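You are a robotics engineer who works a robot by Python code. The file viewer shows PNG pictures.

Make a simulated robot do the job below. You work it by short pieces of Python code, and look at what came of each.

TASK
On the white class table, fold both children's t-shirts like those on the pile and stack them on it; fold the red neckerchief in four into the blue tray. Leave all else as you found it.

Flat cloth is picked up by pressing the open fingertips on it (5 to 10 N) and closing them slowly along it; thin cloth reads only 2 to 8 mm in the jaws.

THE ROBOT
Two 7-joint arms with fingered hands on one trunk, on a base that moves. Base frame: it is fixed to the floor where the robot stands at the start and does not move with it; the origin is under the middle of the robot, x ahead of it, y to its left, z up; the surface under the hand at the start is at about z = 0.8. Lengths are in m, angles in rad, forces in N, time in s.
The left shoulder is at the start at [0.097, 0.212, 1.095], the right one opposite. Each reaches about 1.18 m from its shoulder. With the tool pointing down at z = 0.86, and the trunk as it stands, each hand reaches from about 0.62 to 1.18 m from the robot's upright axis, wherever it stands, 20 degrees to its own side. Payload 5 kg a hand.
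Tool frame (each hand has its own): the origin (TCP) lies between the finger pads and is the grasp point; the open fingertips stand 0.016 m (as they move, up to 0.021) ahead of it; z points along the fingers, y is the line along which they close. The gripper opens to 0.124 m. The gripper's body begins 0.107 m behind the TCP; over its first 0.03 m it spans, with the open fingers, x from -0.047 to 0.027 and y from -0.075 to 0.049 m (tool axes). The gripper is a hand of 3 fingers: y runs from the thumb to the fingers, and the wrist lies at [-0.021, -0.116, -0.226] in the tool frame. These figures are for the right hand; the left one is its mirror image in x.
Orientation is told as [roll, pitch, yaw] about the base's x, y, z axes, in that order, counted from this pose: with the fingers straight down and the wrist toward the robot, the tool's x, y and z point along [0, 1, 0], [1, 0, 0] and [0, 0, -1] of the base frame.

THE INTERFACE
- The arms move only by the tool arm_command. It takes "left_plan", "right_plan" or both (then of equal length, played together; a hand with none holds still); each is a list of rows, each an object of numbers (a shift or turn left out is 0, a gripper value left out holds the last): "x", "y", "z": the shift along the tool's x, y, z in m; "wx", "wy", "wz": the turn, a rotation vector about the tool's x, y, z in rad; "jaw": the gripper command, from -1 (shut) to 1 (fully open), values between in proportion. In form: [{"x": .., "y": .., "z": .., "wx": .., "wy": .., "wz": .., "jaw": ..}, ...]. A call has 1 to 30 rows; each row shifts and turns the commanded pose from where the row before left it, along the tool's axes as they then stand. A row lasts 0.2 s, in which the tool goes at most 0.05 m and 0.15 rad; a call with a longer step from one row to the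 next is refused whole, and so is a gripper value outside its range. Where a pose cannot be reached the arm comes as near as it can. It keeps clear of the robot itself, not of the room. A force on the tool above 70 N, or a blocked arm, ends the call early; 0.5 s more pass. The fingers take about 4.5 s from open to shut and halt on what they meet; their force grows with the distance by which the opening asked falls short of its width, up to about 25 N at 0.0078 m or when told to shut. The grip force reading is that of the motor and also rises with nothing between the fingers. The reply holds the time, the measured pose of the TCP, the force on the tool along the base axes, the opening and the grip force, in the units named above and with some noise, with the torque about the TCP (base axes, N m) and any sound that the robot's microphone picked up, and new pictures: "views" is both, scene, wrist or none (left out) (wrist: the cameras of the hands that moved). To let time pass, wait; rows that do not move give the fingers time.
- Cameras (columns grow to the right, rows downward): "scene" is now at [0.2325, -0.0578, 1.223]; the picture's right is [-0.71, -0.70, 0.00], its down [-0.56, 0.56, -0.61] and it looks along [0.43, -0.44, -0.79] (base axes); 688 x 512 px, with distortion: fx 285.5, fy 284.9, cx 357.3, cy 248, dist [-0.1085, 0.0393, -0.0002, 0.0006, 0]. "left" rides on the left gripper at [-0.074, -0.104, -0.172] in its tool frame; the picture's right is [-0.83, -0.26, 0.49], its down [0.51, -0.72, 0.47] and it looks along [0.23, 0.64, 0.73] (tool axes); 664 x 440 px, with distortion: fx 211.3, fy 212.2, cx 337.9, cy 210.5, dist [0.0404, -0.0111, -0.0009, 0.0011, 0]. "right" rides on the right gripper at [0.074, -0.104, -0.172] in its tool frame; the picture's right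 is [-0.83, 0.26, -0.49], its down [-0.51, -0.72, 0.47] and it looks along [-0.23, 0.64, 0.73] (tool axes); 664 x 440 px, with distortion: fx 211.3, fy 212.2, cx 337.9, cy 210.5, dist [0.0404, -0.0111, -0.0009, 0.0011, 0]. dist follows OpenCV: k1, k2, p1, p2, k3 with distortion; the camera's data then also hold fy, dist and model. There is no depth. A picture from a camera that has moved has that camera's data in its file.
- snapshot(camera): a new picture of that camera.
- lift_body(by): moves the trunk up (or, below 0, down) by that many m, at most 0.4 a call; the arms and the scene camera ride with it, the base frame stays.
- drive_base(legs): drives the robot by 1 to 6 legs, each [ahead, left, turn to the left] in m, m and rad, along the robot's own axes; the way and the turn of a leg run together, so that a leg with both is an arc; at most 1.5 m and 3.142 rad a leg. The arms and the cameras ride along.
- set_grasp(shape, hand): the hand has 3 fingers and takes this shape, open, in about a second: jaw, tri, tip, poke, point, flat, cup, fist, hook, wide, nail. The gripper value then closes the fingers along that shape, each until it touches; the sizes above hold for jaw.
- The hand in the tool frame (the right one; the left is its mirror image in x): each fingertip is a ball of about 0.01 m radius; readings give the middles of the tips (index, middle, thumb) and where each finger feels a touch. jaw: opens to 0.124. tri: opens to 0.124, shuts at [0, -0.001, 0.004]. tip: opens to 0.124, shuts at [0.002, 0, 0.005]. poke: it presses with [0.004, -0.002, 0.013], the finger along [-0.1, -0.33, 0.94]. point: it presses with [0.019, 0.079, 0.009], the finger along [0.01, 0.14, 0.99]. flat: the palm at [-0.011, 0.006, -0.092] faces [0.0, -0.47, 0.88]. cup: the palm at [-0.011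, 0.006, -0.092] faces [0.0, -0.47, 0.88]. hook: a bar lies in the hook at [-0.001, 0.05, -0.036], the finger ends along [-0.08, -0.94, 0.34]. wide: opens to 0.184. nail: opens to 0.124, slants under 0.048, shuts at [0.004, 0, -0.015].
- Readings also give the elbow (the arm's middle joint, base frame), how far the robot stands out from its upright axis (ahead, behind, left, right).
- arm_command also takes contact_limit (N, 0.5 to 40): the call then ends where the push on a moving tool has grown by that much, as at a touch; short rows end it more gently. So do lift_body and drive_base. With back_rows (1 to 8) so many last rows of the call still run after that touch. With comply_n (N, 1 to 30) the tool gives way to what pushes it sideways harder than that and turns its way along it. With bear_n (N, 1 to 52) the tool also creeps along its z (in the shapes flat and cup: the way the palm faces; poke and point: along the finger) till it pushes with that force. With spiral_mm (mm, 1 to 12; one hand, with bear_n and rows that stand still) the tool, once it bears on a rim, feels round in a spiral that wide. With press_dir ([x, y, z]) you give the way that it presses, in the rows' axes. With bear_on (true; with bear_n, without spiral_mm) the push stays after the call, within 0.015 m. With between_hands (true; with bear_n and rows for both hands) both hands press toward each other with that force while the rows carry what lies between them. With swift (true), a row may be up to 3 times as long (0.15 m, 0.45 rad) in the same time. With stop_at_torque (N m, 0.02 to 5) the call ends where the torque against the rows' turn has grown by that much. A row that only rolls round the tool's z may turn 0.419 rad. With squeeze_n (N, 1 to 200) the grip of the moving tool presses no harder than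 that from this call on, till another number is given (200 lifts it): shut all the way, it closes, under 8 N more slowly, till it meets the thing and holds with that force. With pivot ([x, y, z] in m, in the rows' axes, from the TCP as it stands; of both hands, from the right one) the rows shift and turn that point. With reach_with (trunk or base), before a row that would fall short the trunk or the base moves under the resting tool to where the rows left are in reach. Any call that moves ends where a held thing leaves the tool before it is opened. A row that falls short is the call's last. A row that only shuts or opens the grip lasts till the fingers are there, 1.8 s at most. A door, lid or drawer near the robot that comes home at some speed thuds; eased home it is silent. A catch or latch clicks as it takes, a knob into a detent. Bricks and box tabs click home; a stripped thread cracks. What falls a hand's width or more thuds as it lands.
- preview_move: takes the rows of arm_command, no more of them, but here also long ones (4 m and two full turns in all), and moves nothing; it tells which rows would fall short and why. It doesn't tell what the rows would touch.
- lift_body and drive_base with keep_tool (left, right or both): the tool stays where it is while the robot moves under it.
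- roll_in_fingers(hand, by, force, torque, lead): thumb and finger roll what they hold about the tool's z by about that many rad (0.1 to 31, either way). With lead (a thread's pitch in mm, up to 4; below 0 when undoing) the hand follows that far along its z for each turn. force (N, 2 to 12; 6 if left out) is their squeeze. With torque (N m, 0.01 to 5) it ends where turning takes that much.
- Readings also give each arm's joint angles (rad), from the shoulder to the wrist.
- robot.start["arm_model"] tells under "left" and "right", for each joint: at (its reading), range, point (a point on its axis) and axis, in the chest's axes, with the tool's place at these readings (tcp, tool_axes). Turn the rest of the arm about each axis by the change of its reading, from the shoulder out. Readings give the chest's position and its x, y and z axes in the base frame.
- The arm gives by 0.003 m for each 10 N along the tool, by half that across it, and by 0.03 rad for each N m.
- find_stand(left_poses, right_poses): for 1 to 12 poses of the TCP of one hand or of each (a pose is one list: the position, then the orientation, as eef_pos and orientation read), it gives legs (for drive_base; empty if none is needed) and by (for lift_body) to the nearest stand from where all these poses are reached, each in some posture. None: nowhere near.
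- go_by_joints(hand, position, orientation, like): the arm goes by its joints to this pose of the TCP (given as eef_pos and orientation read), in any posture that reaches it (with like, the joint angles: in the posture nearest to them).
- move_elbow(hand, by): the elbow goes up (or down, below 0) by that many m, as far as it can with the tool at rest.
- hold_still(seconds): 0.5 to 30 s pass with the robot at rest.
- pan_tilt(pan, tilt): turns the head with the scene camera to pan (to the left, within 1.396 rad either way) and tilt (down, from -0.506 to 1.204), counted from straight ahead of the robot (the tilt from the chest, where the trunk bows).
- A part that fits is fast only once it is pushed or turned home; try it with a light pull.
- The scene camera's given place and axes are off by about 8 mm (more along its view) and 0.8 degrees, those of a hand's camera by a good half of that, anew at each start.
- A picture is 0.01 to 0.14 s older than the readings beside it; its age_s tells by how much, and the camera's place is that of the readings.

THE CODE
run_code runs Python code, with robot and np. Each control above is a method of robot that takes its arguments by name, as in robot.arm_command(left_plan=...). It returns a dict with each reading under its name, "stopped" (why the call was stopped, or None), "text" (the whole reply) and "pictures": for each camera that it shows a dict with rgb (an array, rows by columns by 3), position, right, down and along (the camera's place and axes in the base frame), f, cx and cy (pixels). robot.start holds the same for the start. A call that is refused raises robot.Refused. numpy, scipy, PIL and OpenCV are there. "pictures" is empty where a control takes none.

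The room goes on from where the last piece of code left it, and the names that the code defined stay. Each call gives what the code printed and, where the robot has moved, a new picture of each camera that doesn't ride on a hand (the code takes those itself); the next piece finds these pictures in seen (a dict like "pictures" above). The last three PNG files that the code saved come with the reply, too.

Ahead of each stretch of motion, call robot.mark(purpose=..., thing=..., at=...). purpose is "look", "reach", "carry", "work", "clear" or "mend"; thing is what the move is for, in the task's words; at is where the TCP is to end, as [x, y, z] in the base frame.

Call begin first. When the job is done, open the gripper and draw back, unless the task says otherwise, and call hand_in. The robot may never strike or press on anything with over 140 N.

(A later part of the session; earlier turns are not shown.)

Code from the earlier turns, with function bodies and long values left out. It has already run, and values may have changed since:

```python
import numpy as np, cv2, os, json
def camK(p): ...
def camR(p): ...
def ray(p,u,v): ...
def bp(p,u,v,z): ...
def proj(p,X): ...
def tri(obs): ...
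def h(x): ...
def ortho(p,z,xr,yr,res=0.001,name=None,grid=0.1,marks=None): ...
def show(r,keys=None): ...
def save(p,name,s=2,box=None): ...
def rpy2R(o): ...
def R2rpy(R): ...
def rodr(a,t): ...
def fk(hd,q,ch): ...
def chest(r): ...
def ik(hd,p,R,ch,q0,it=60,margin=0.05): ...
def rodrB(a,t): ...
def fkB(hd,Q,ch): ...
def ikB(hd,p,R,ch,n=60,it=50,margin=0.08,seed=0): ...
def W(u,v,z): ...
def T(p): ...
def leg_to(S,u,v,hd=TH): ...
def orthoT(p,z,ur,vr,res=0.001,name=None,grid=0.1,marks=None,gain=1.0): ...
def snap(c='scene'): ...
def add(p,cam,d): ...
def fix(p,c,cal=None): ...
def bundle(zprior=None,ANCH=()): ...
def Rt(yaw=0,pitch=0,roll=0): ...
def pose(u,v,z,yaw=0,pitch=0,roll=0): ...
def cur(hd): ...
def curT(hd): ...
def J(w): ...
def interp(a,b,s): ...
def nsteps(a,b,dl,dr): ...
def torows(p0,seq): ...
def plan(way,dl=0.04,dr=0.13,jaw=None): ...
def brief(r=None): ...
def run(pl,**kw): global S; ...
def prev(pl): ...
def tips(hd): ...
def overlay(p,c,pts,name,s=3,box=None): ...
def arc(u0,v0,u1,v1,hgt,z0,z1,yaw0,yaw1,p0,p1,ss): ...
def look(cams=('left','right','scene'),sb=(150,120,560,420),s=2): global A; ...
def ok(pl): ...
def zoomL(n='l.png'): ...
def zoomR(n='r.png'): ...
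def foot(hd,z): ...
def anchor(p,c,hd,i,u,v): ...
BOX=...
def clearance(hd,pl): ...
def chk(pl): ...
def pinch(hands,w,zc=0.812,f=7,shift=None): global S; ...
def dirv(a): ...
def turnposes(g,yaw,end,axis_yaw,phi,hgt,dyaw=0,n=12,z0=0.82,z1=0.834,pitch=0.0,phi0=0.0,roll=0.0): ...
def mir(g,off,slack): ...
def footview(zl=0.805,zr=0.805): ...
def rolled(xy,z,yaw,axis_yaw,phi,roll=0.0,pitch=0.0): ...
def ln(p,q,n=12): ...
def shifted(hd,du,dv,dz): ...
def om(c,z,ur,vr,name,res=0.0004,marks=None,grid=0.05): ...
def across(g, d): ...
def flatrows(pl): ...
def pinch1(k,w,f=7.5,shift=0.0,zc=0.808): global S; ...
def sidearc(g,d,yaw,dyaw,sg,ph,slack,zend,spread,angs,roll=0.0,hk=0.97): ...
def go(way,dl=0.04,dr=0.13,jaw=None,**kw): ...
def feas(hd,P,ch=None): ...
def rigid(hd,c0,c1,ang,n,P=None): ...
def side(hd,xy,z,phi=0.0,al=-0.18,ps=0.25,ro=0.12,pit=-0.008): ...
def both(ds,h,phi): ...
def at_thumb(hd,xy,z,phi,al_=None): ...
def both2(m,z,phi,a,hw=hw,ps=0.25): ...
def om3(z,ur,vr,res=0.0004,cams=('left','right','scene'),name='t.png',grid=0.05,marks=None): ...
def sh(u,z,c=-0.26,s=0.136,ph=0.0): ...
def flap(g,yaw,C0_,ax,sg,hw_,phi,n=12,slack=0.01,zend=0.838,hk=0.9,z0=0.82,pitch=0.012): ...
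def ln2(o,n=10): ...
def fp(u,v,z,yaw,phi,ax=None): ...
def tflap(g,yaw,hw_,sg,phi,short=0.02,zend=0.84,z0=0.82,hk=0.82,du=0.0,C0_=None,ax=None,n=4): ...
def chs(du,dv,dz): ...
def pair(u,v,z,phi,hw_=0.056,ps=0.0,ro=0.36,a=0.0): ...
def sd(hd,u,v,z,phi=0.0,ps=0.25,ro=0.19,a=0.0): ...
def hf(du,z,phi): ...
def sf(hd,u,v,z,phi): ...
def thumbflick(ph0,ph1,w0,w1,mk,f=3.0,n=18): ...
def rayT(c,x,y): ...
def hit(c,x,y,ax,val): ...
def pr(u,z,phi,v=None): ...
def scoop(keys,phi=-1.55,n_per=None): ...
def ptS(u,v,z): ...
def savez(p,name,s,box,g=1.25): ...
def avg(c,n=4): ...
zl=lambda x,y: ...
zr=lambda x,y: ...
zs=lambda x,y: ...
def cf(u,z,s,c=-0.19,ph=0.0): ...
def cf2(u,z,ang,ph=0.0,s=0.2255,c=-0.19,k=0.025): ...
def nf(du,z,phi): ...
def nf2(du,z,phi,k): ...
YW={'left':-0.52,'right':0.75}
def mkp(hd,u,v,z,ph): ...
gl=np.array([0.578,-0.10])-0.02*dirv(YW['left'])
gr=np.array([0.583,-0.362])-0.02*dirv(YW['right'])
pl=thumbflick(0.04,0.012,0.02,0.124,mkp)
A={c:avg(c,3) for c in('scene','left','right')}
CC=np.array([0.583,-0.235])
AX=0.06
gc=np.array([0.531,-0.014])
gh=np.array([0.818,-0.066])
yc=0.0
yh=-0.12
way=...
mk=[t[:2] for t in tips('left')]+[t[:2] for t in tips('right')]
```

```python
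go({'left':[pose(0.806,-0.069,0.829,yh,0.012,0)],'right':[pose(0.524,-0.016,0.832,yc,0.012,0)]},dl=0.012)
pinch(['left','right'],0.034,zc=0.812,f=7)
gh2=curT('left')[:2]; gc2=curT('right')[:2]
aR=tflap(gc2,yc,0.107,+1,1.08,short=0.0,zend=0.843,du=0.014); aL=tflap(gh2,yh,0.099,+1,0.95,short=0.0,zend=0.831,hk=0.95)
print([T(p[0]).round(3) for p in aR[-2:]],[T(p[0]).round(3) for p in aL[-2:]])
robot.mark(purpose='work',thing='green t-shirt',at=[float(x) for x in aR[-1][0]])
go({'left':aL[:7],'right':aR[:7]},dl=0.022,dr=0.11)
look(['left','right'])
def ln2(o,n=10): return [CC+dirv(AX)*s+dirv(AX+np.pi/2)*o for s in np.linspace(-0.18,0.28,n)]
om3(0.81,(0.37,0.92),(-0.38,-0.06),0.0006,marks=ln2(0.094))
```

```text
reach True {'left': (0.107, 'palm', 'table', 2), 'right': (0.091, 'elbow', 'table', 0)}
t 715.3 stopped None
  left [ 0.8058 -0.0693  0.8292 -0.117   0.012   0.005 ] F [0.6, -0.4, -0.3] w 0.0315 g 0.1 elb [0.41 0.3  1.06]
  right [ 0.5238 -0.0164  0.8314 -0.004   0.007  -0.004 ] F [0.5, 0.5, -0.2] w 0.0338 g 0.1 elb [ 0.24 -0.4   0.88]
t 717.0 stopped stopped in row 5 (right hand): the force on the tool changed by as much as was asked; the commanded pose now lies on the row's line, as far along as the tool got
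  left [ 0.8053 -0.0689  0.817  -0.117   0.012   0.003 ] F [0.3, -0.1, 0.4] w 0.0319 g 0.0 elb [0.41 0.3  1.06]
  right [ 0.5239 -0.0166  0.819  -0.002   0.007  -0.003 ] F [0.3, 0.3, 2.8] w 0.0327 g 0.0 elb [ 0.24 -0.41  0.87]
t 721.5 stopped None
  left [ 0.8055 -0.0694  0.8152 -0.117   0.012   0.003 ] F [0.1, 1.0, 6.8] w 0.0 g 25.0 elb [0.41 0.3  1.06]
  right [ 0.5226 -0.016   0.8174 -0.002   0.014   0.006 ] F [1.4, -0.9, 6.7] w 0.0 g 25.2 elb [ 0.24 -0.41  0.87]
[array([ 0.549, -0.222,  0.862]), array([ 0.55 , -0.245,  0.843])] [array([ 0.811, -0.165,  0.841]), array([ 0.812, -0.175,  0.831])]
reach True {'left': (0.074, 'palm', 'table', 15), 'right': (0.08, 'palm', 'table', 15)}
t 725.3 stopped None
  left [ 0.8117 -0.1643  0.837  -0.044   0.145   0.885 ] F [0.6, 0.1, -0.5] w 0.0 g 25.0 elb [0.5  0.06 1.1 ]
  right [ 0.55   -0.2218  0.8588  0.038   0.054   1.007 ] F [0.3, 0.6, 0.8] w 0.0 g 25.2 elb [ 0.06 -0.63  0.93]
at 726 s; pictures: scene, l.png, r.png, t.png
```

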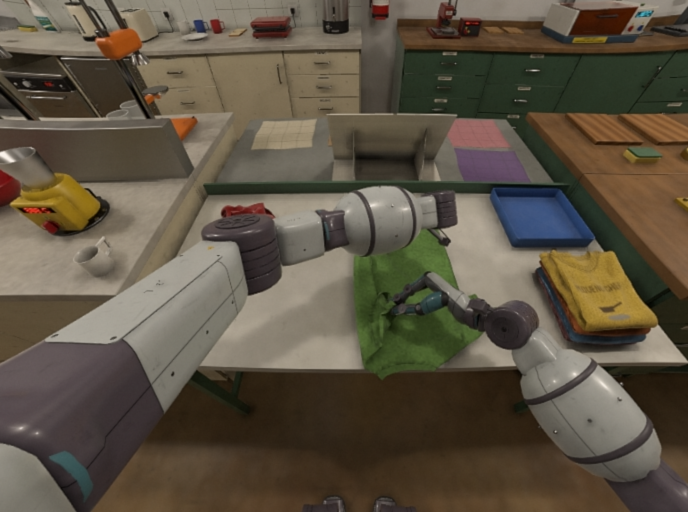

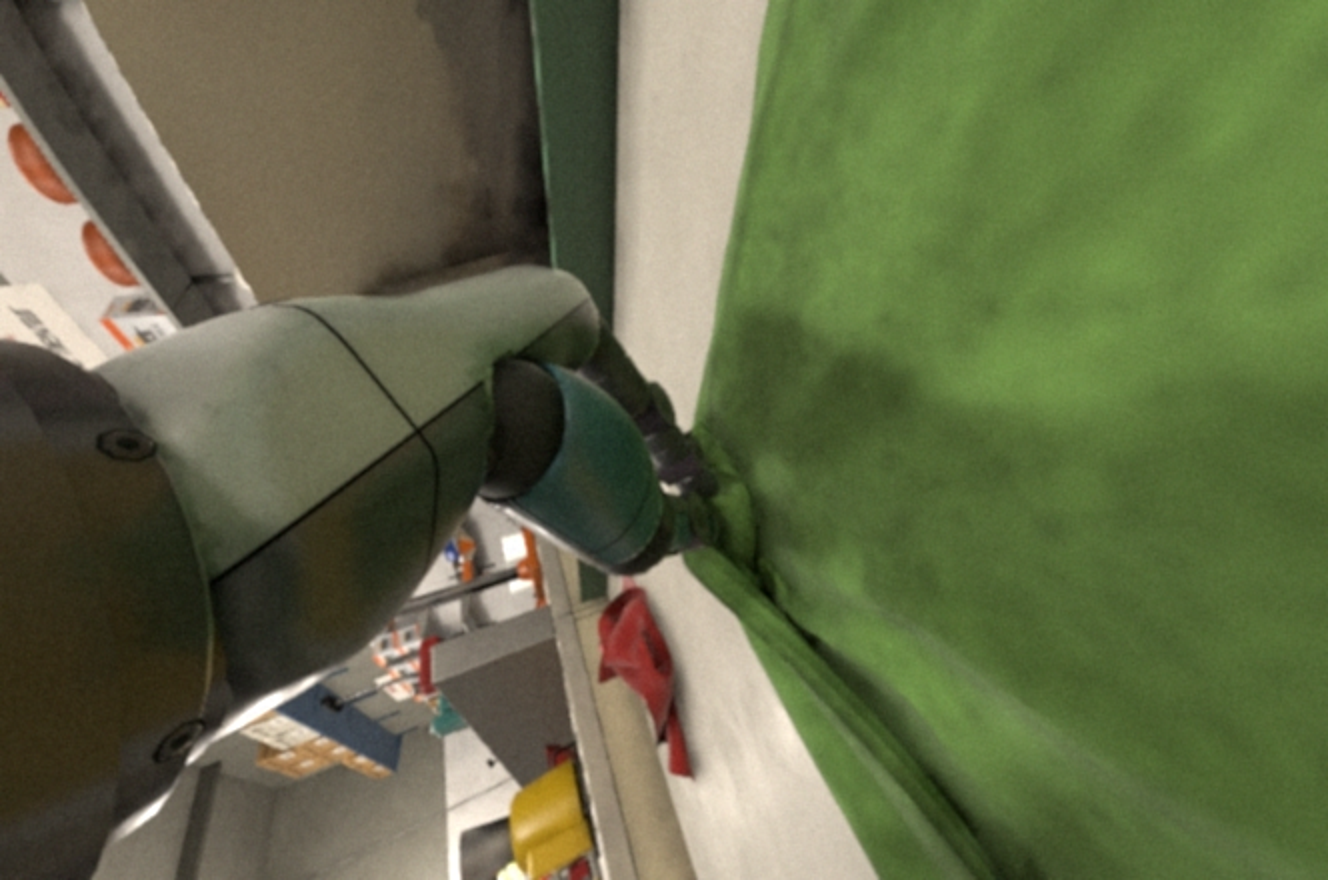

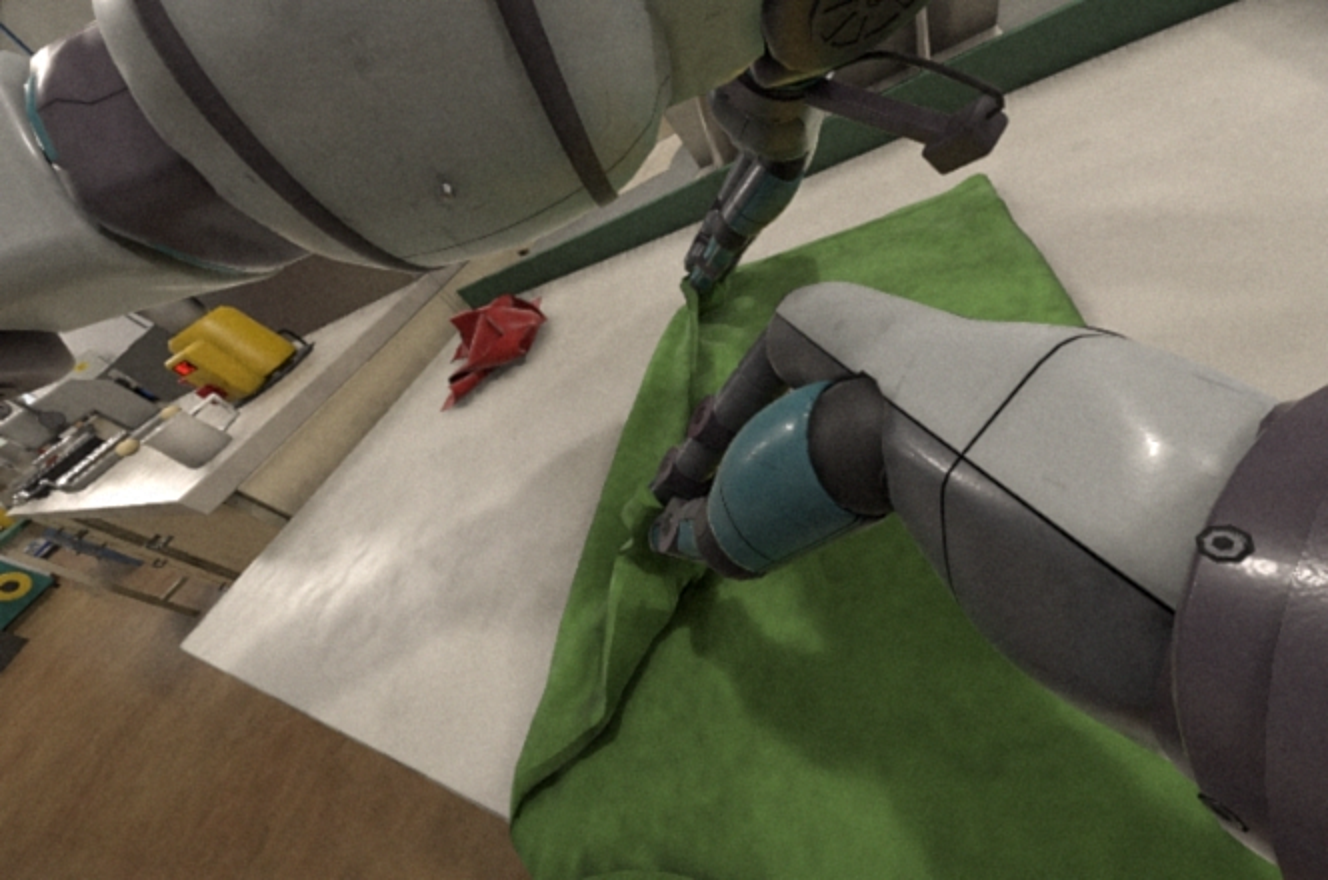

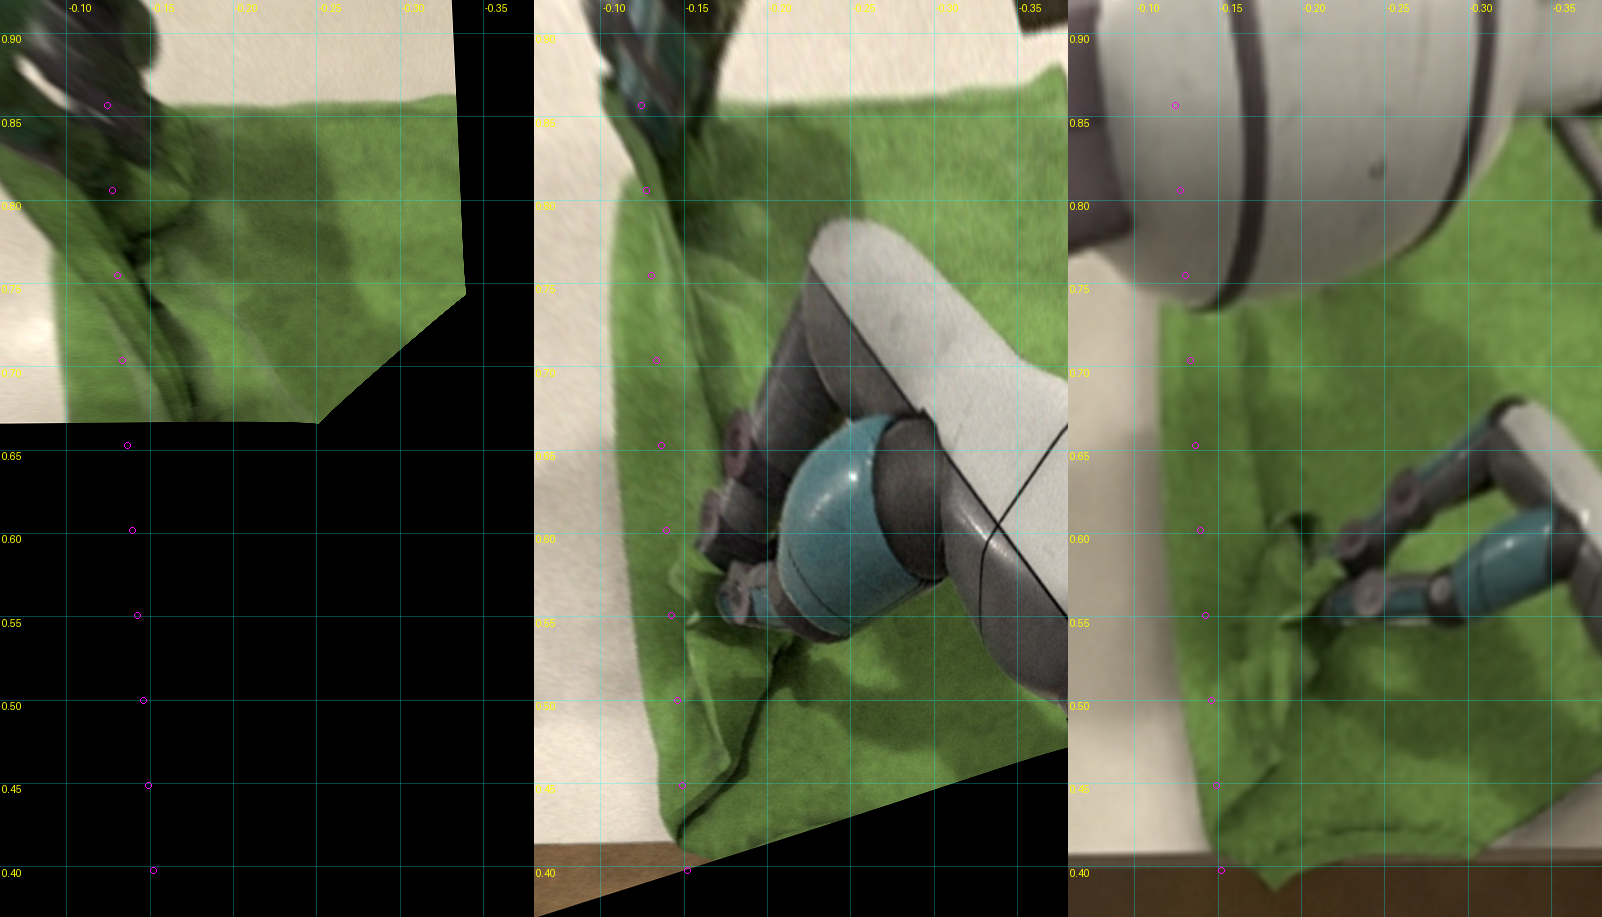

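```python
import linecache
print(BOX)
look(cams=('scene',)); om3(0.805,(0.33,0.95),(-0.56,0.08),res=0.001,marks=ln2(0.094)+ln2(-0.094))
print(curT('left'),curT('right'))
```

```text
[((0.4, 1.04), (-0.9, 0.44), 0.802, 'table'), ((0.76, 1.04), (-0.87, -0.59), 0.865, 'tray'), ((0.45, 0.71), (-0.84, -0.62), 0.865, 'pile'), ((1.03, 1.06), (-0.92, 0.46), 0.865, 'rail'), ((0.46, 2), (-2, -0.96), 0.93, 'bench'), ((0.48, 2), (0.46, 2), 0.93, 'counter'), ((0.5, 0.7), (0.52, 0.72), 1.04, 'mug'), ((0.85, 1.1), (0.5, 1.2), 1.15, 'box'), ((1.12, 1.5), (-0.55, -0.05), 1.08, 'carton')]
[ 0.81167749 -0.16425802  0.837      -0.044       0.145       0.885     ] [ 0.55000847 -0.22181827  0.8588      0.038       0.054       1.007     ]
at 726 s; pictures: a.png, t.png
```

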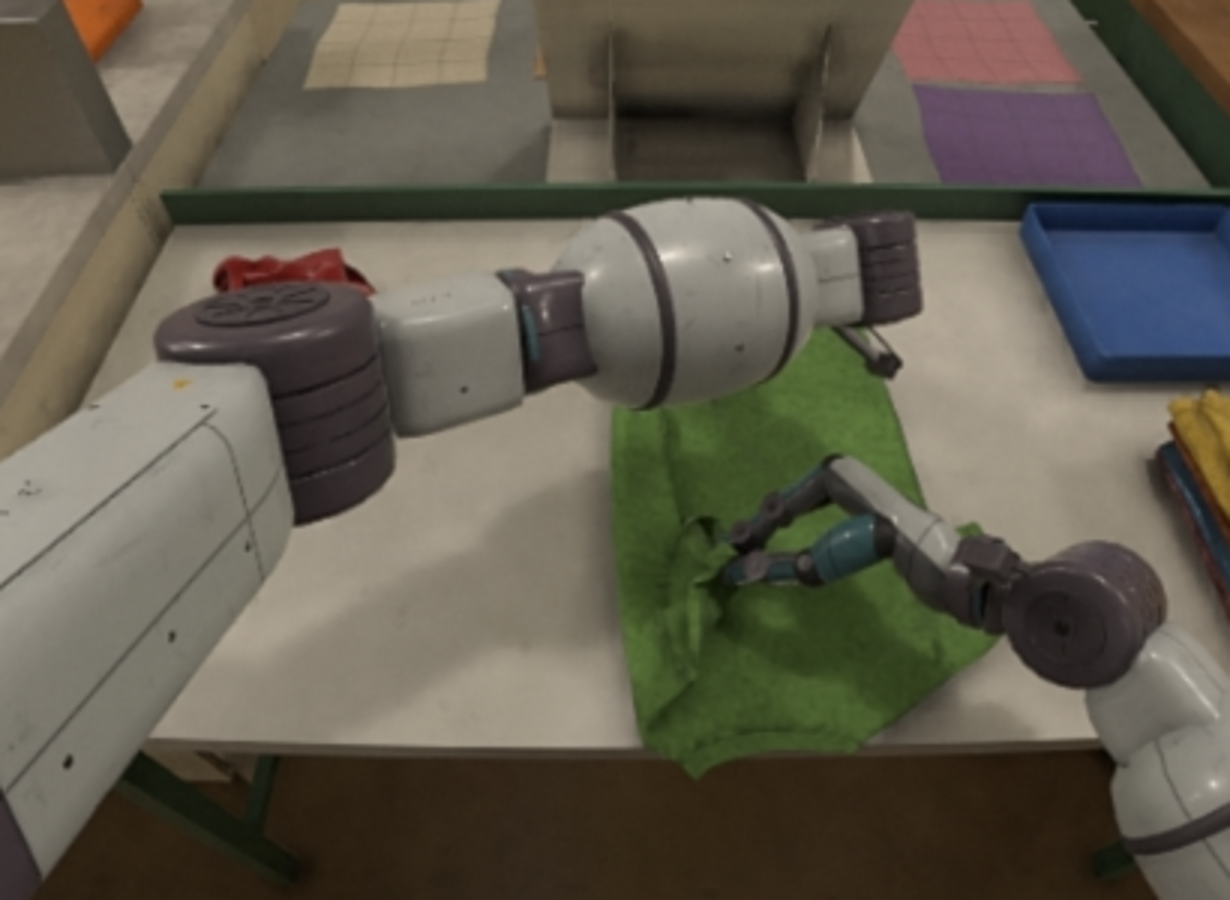

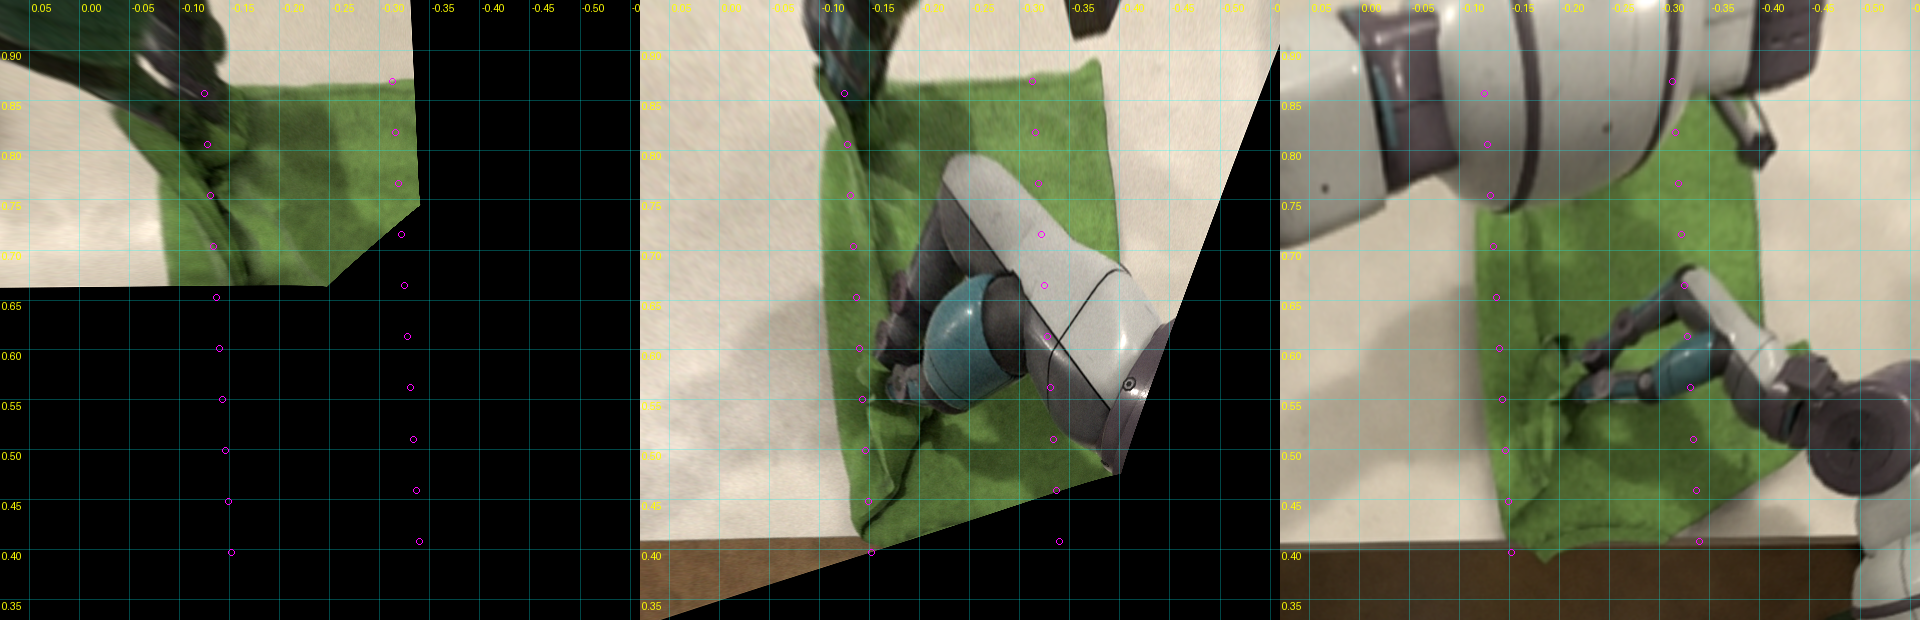

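```python
robot.mark(purpose='work',thing='green t-shirt',at=[float(x) for x in W(0.55,-0.262,0.845)])
go({'left':[fp(0.812,-0.178,0.834,yh,0.93),fp(0.812,-0.19,0.831,yh,0.96)],'right':[fp(0.55,-0.245,0.85,yc,1.06),fp(0.55,-0.262,0.844,yc,1.1)]},dl=0.012,dr=0.1)
look(['left','right'])
om3(0.812,(0.37,0.92),(-0.38,-0.06),0.0006,marks=ln2(0.094))
```

```text
reach True {'left': (0.056, 'palm', 'table', 4), 'right': (0.052, 'palm', 'table', 4)}
t 727.2 stopped None
  left [ 0.8121 -0.1894  0.8314 -0.03    0.157   0.955 ] F [0.3, 0.0, -0.4] w 0.0 g 24.8 elb [0.5  0.01 1.1 ]
  right [ 0.5503 -0.2617  0.8439  0.047   0.061   1.103 ] F [0.6, 0.9, 0.7] w 0.0 g 25.3 elb [ 0.04 -0.65  0.95]
at 727 s; pictures: scene, l.png, r.png, t.png
```

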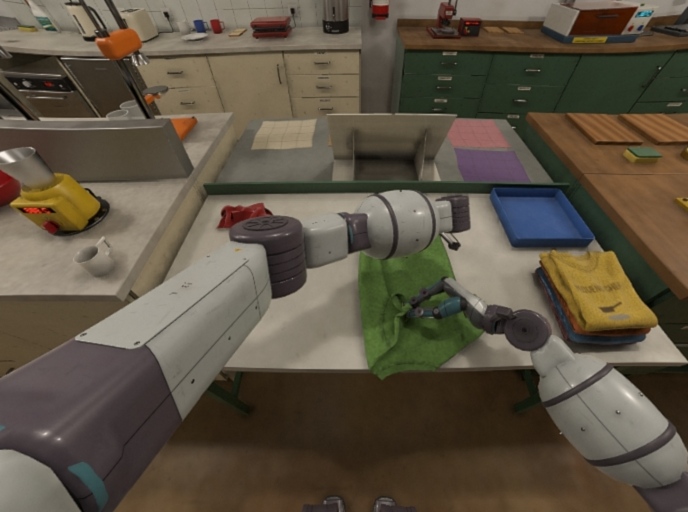

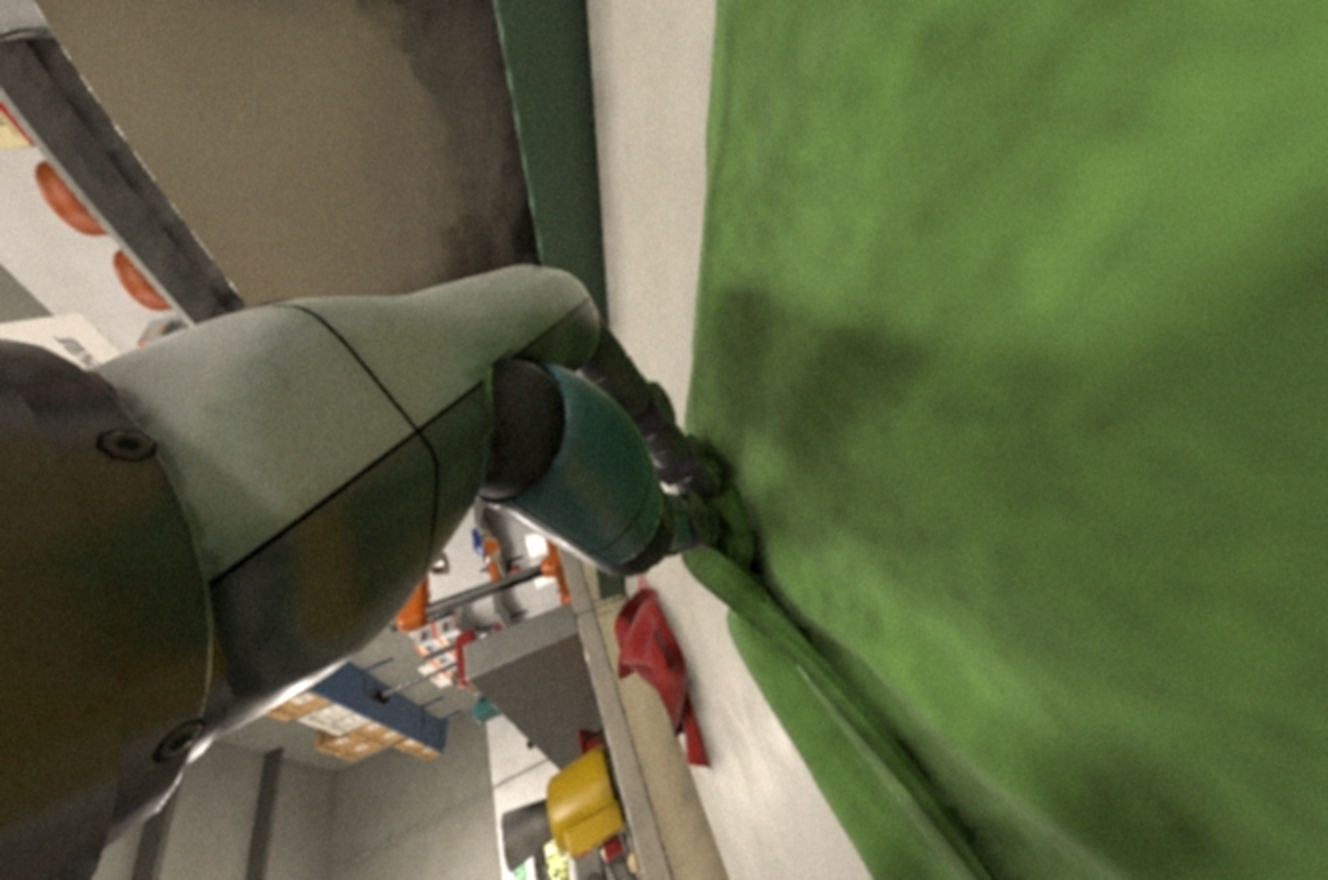

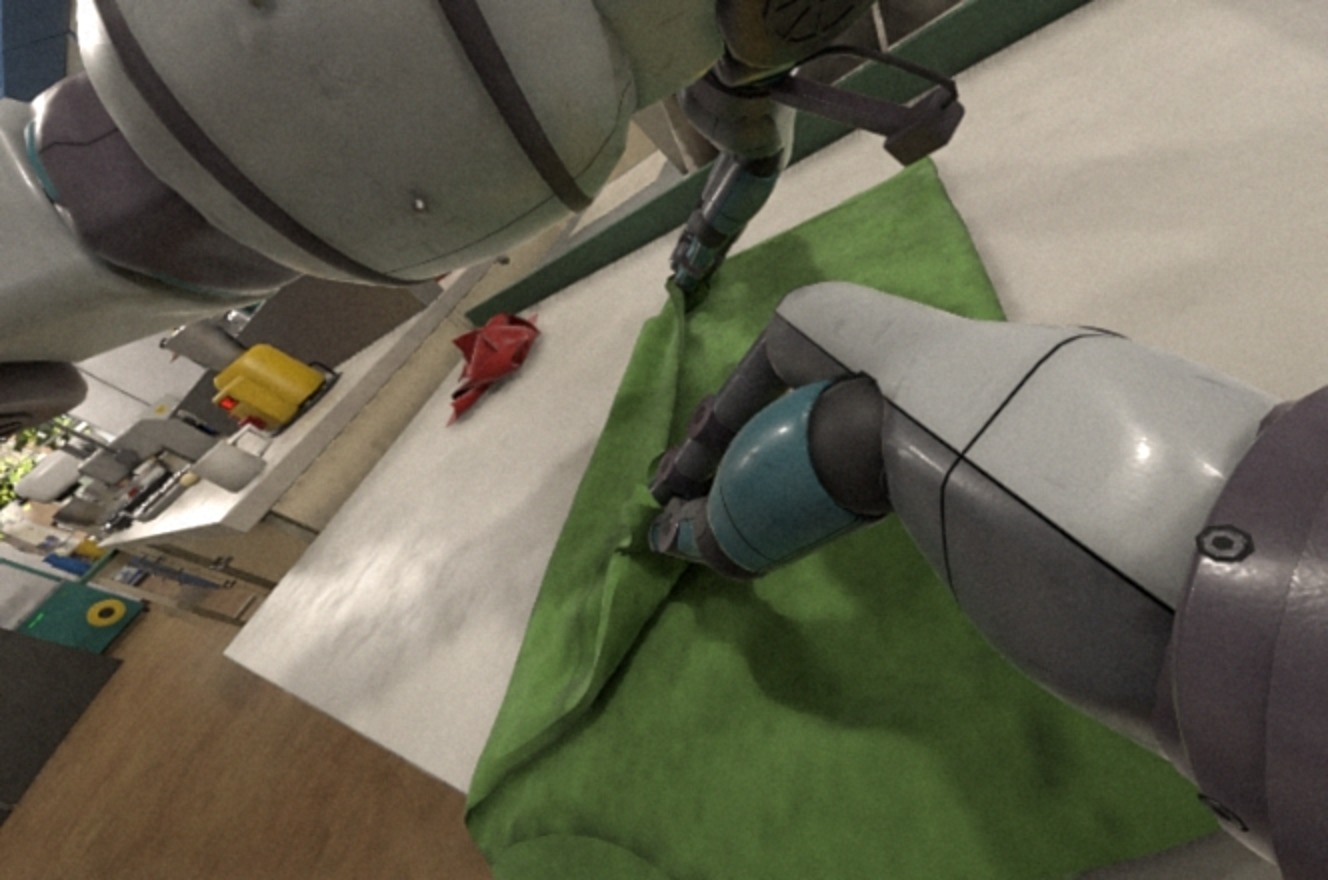

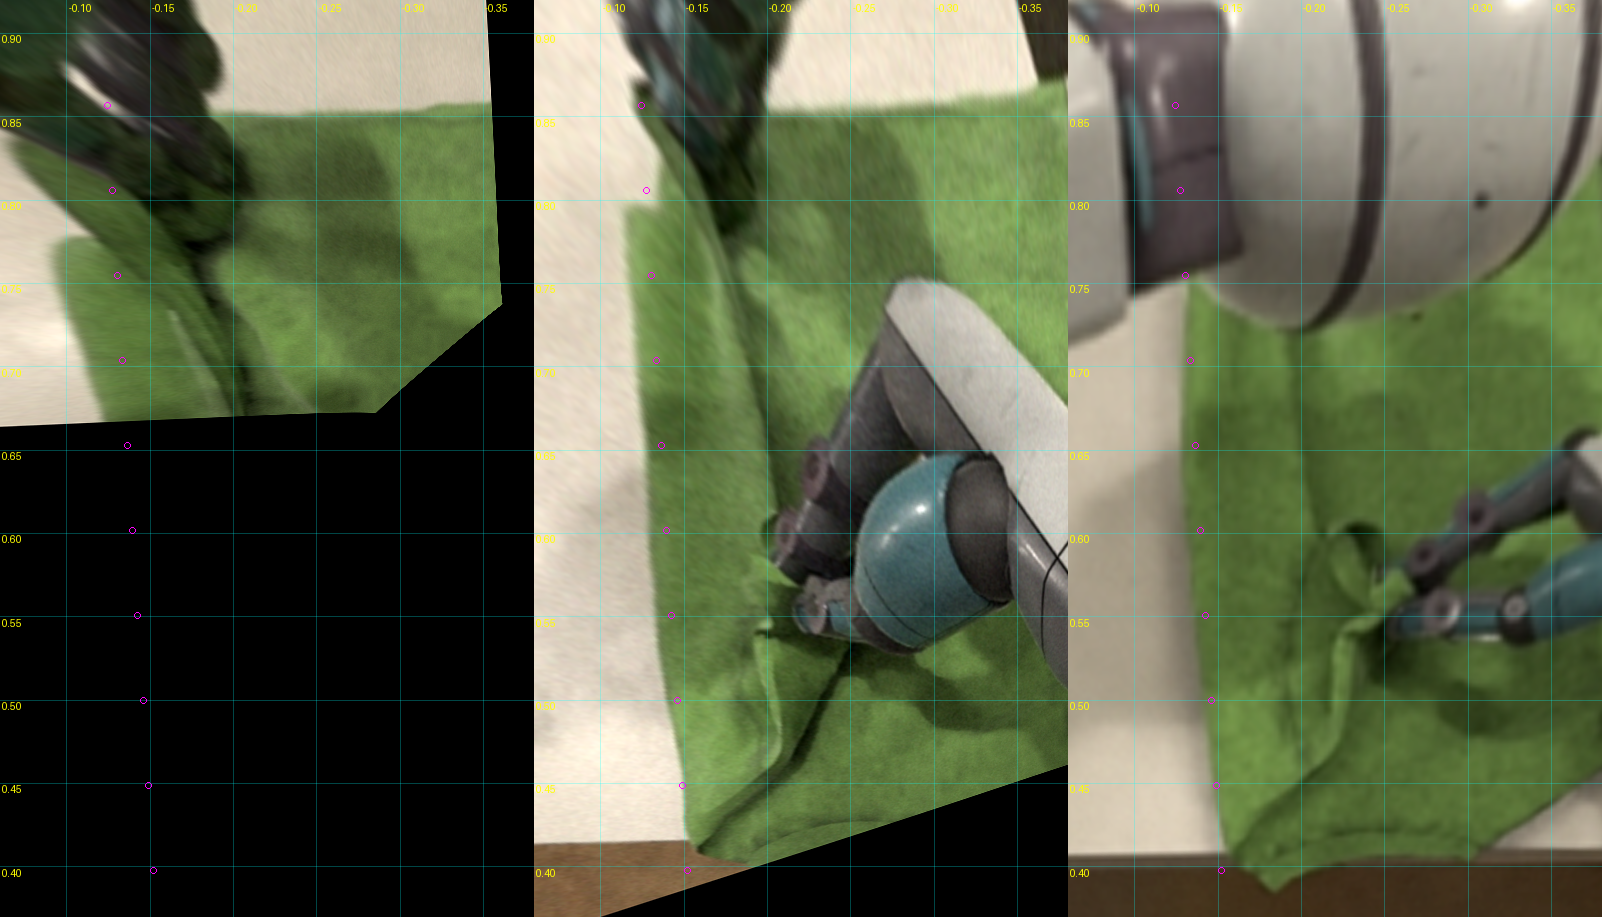

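```python
robot.mark(purpose='clear',thing='green t-shirt',at=[float(x) for x in W(0.54,-0.26,0.9)])
S=robot.arm_command(left_plan=[{'jaw':J(0.04)}]*2,right_plan=[{'jaw':J(0.04)}]*2); brief()
assert min(S['left_gripper_width'],S['right_gripper_width'])>0.03
go({'right':[fp(0.548,-0.286,0.85,yc,1.05),fp(0.546,-0.296,0.882,yc,0.75),fp(0.54,-0.26,0.9,yc,0.3)],
    'left':[fp(0.815,-0.209,0.84,yh,0.9),fp(0.815,-0.217,0.872,yh,0.6),fp(0.79,-0.17,0.89,-0.3,0.15)]},dl=0.018,dr=0.13)
A={c:avg(c,3) for c in('scene','left','right')}
save(A['left'],'l.png'); save(A['right'],'r.png')
om3(0.812,(0.37,0.92),(-0.38,-0.06),0.0006,marks=ln2(0.094))
```

```text
t 728.5 stopped None
  left [ 0.812  -0.1897  0.8314 -0.03    0.157   0.955 ] F [0.5, -0.1, -0.4] w 0.041 g 0.0 elb [0.5  0.01 1.1 ]
  right [ 0.5502 -0.262   0.844   0.045   0.063   1.103 ] F [0.5, 0.6, 0.6] w 0.041 g 0.1 elb [ 0.04 -0.65  0.95]
reach True {'right': (0.058, 'palm', 'table', 0), 'left': (0.064, 'palm', 'table', 0)}
t 731.8 stopped None
  left [ 0.79   -0.1687  0.8896 -0.294   0.065   0.145 ] F [0.1, -0.2, 0.1] w 0.041 g 0.0 elb [0.46 0.23 1.08]
  right [ 0.54   -0.2595  0.9003  0.007   0.029   0.304 ] F [0.2, 0.4, 0.7] w 0.041 g 0.0 elb [ 0.15 -0.65  0.95]
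at 732 s; pictures: scene, l.png, r.png, t.png
```

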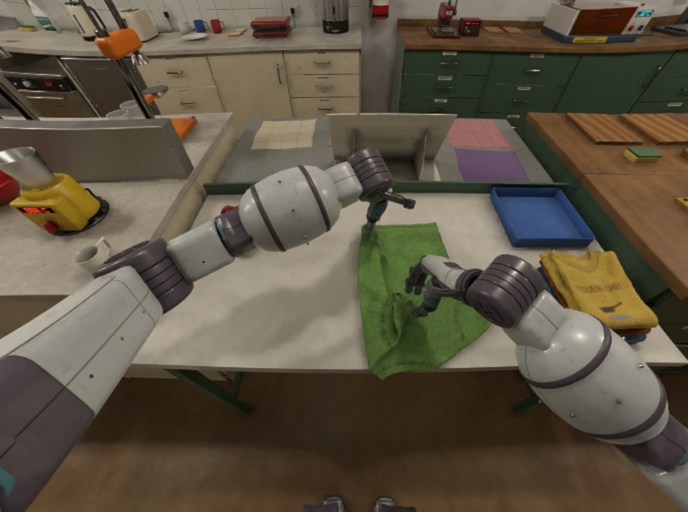

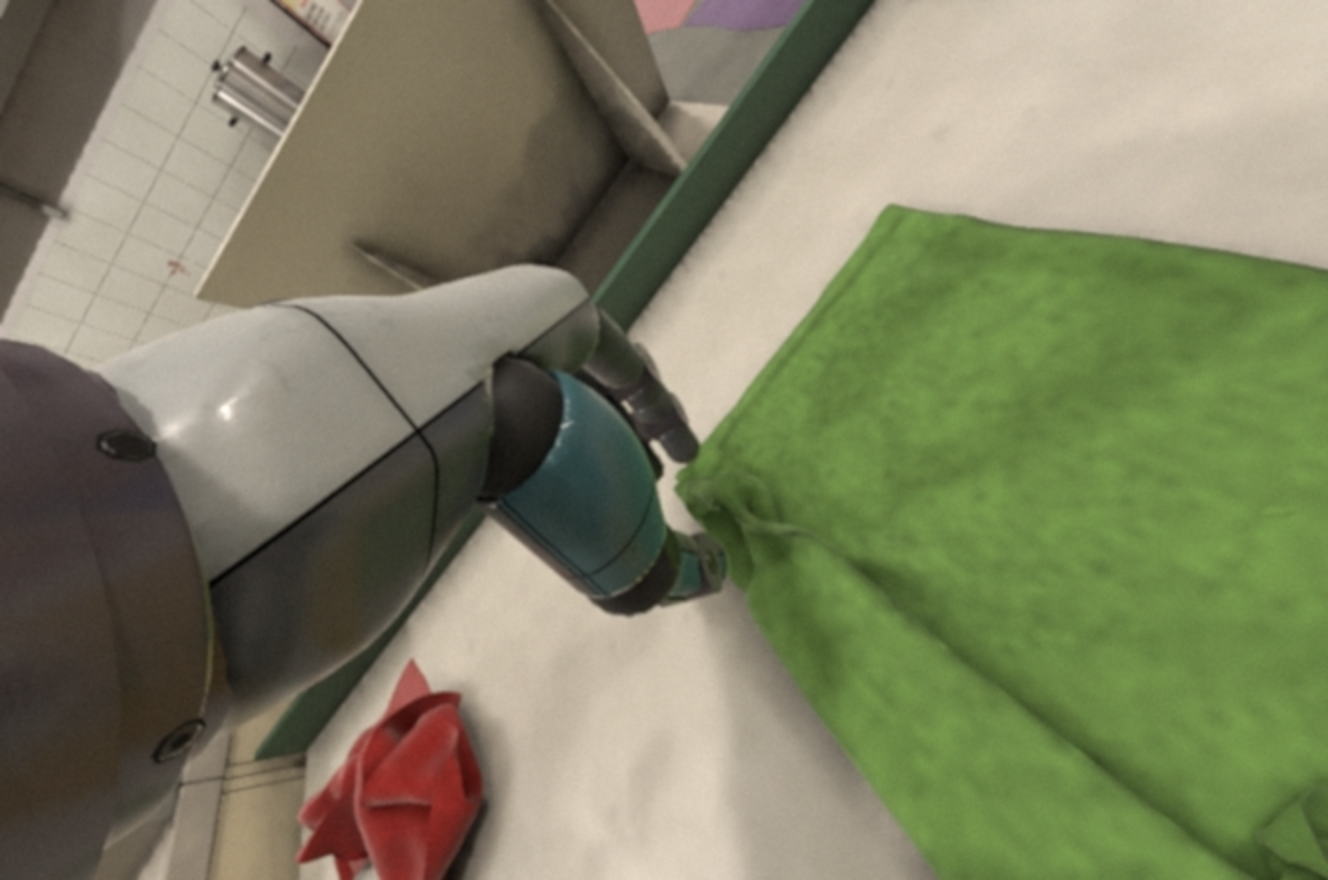

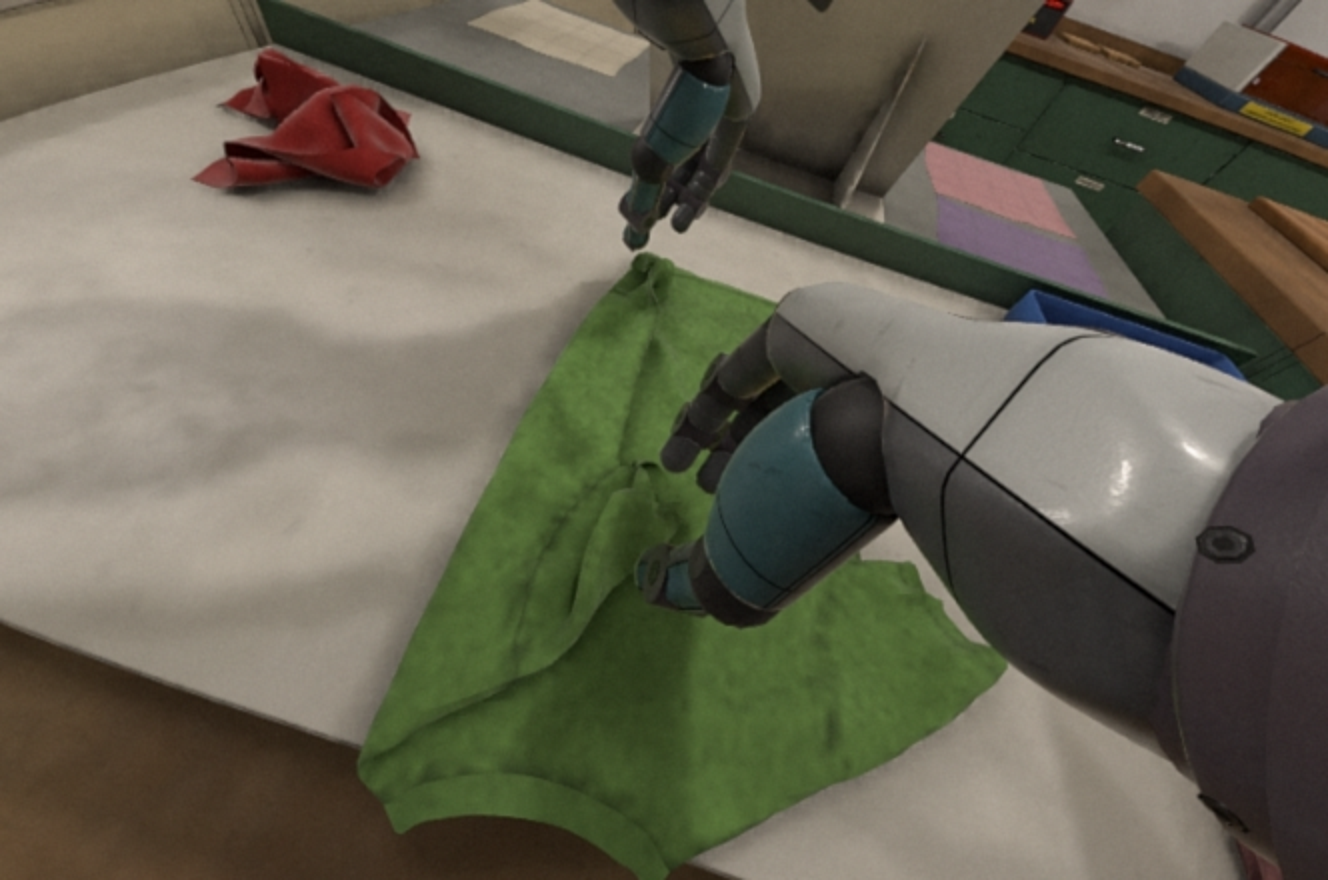

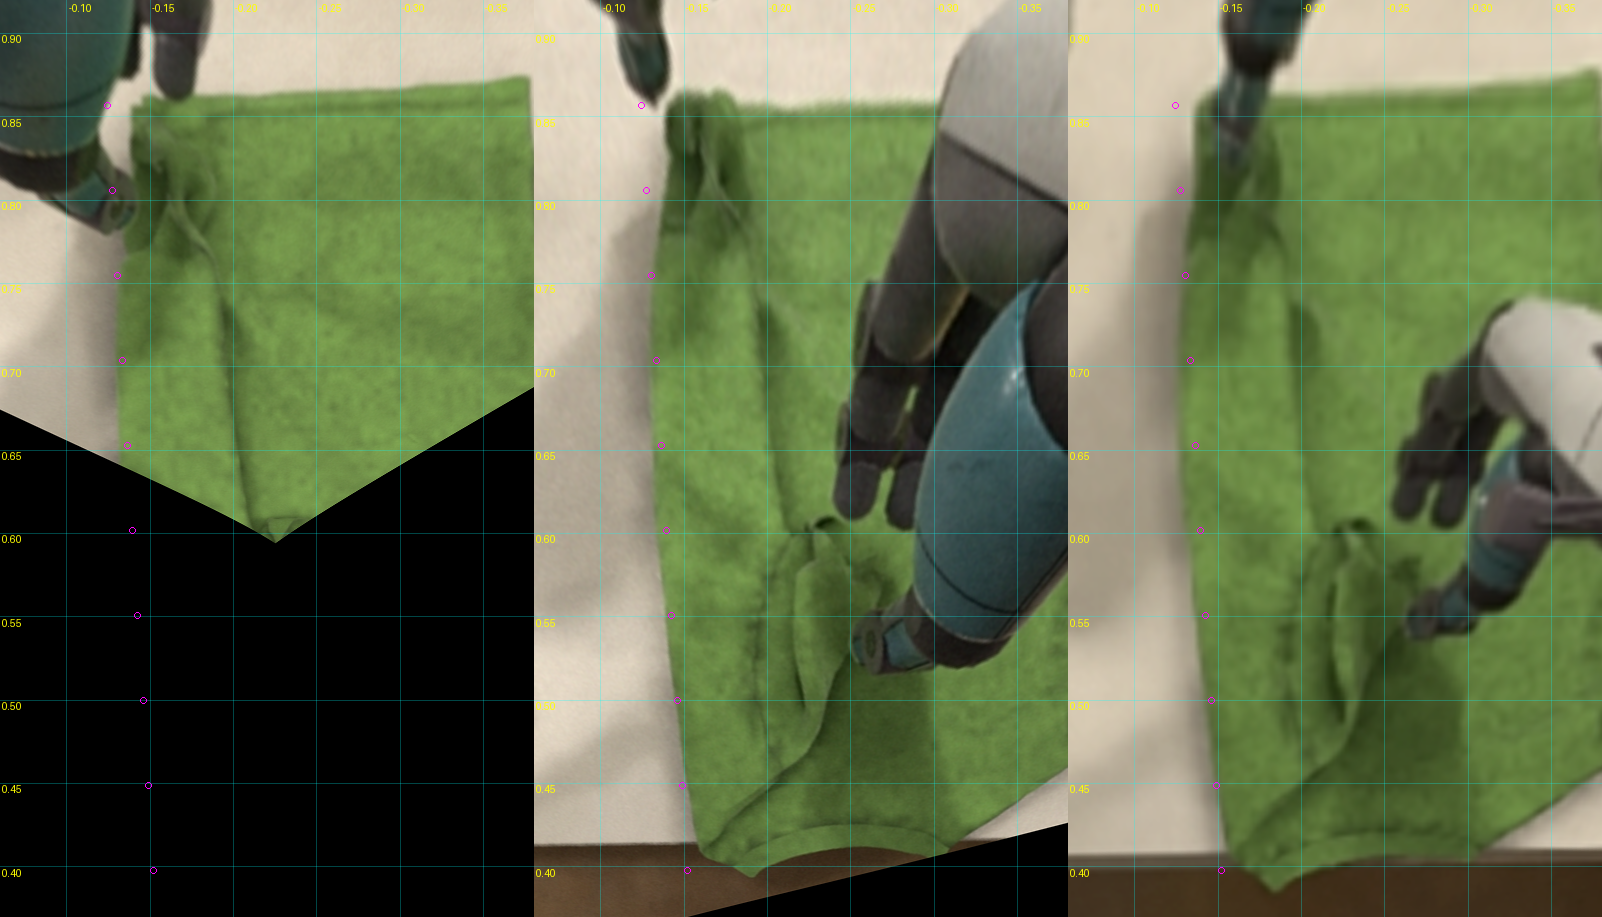

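```python
savez(A['left'],'l.png',9,(320,205,430,320)); savez(A['right'],'r.png',7,(230,210,380,380),g=1.6); savez(A['scene'],'a.png',8,(345,215,465,385),g=1.6)
```

```text
at 732 s; pictures: l.png, r.png, a.png
```

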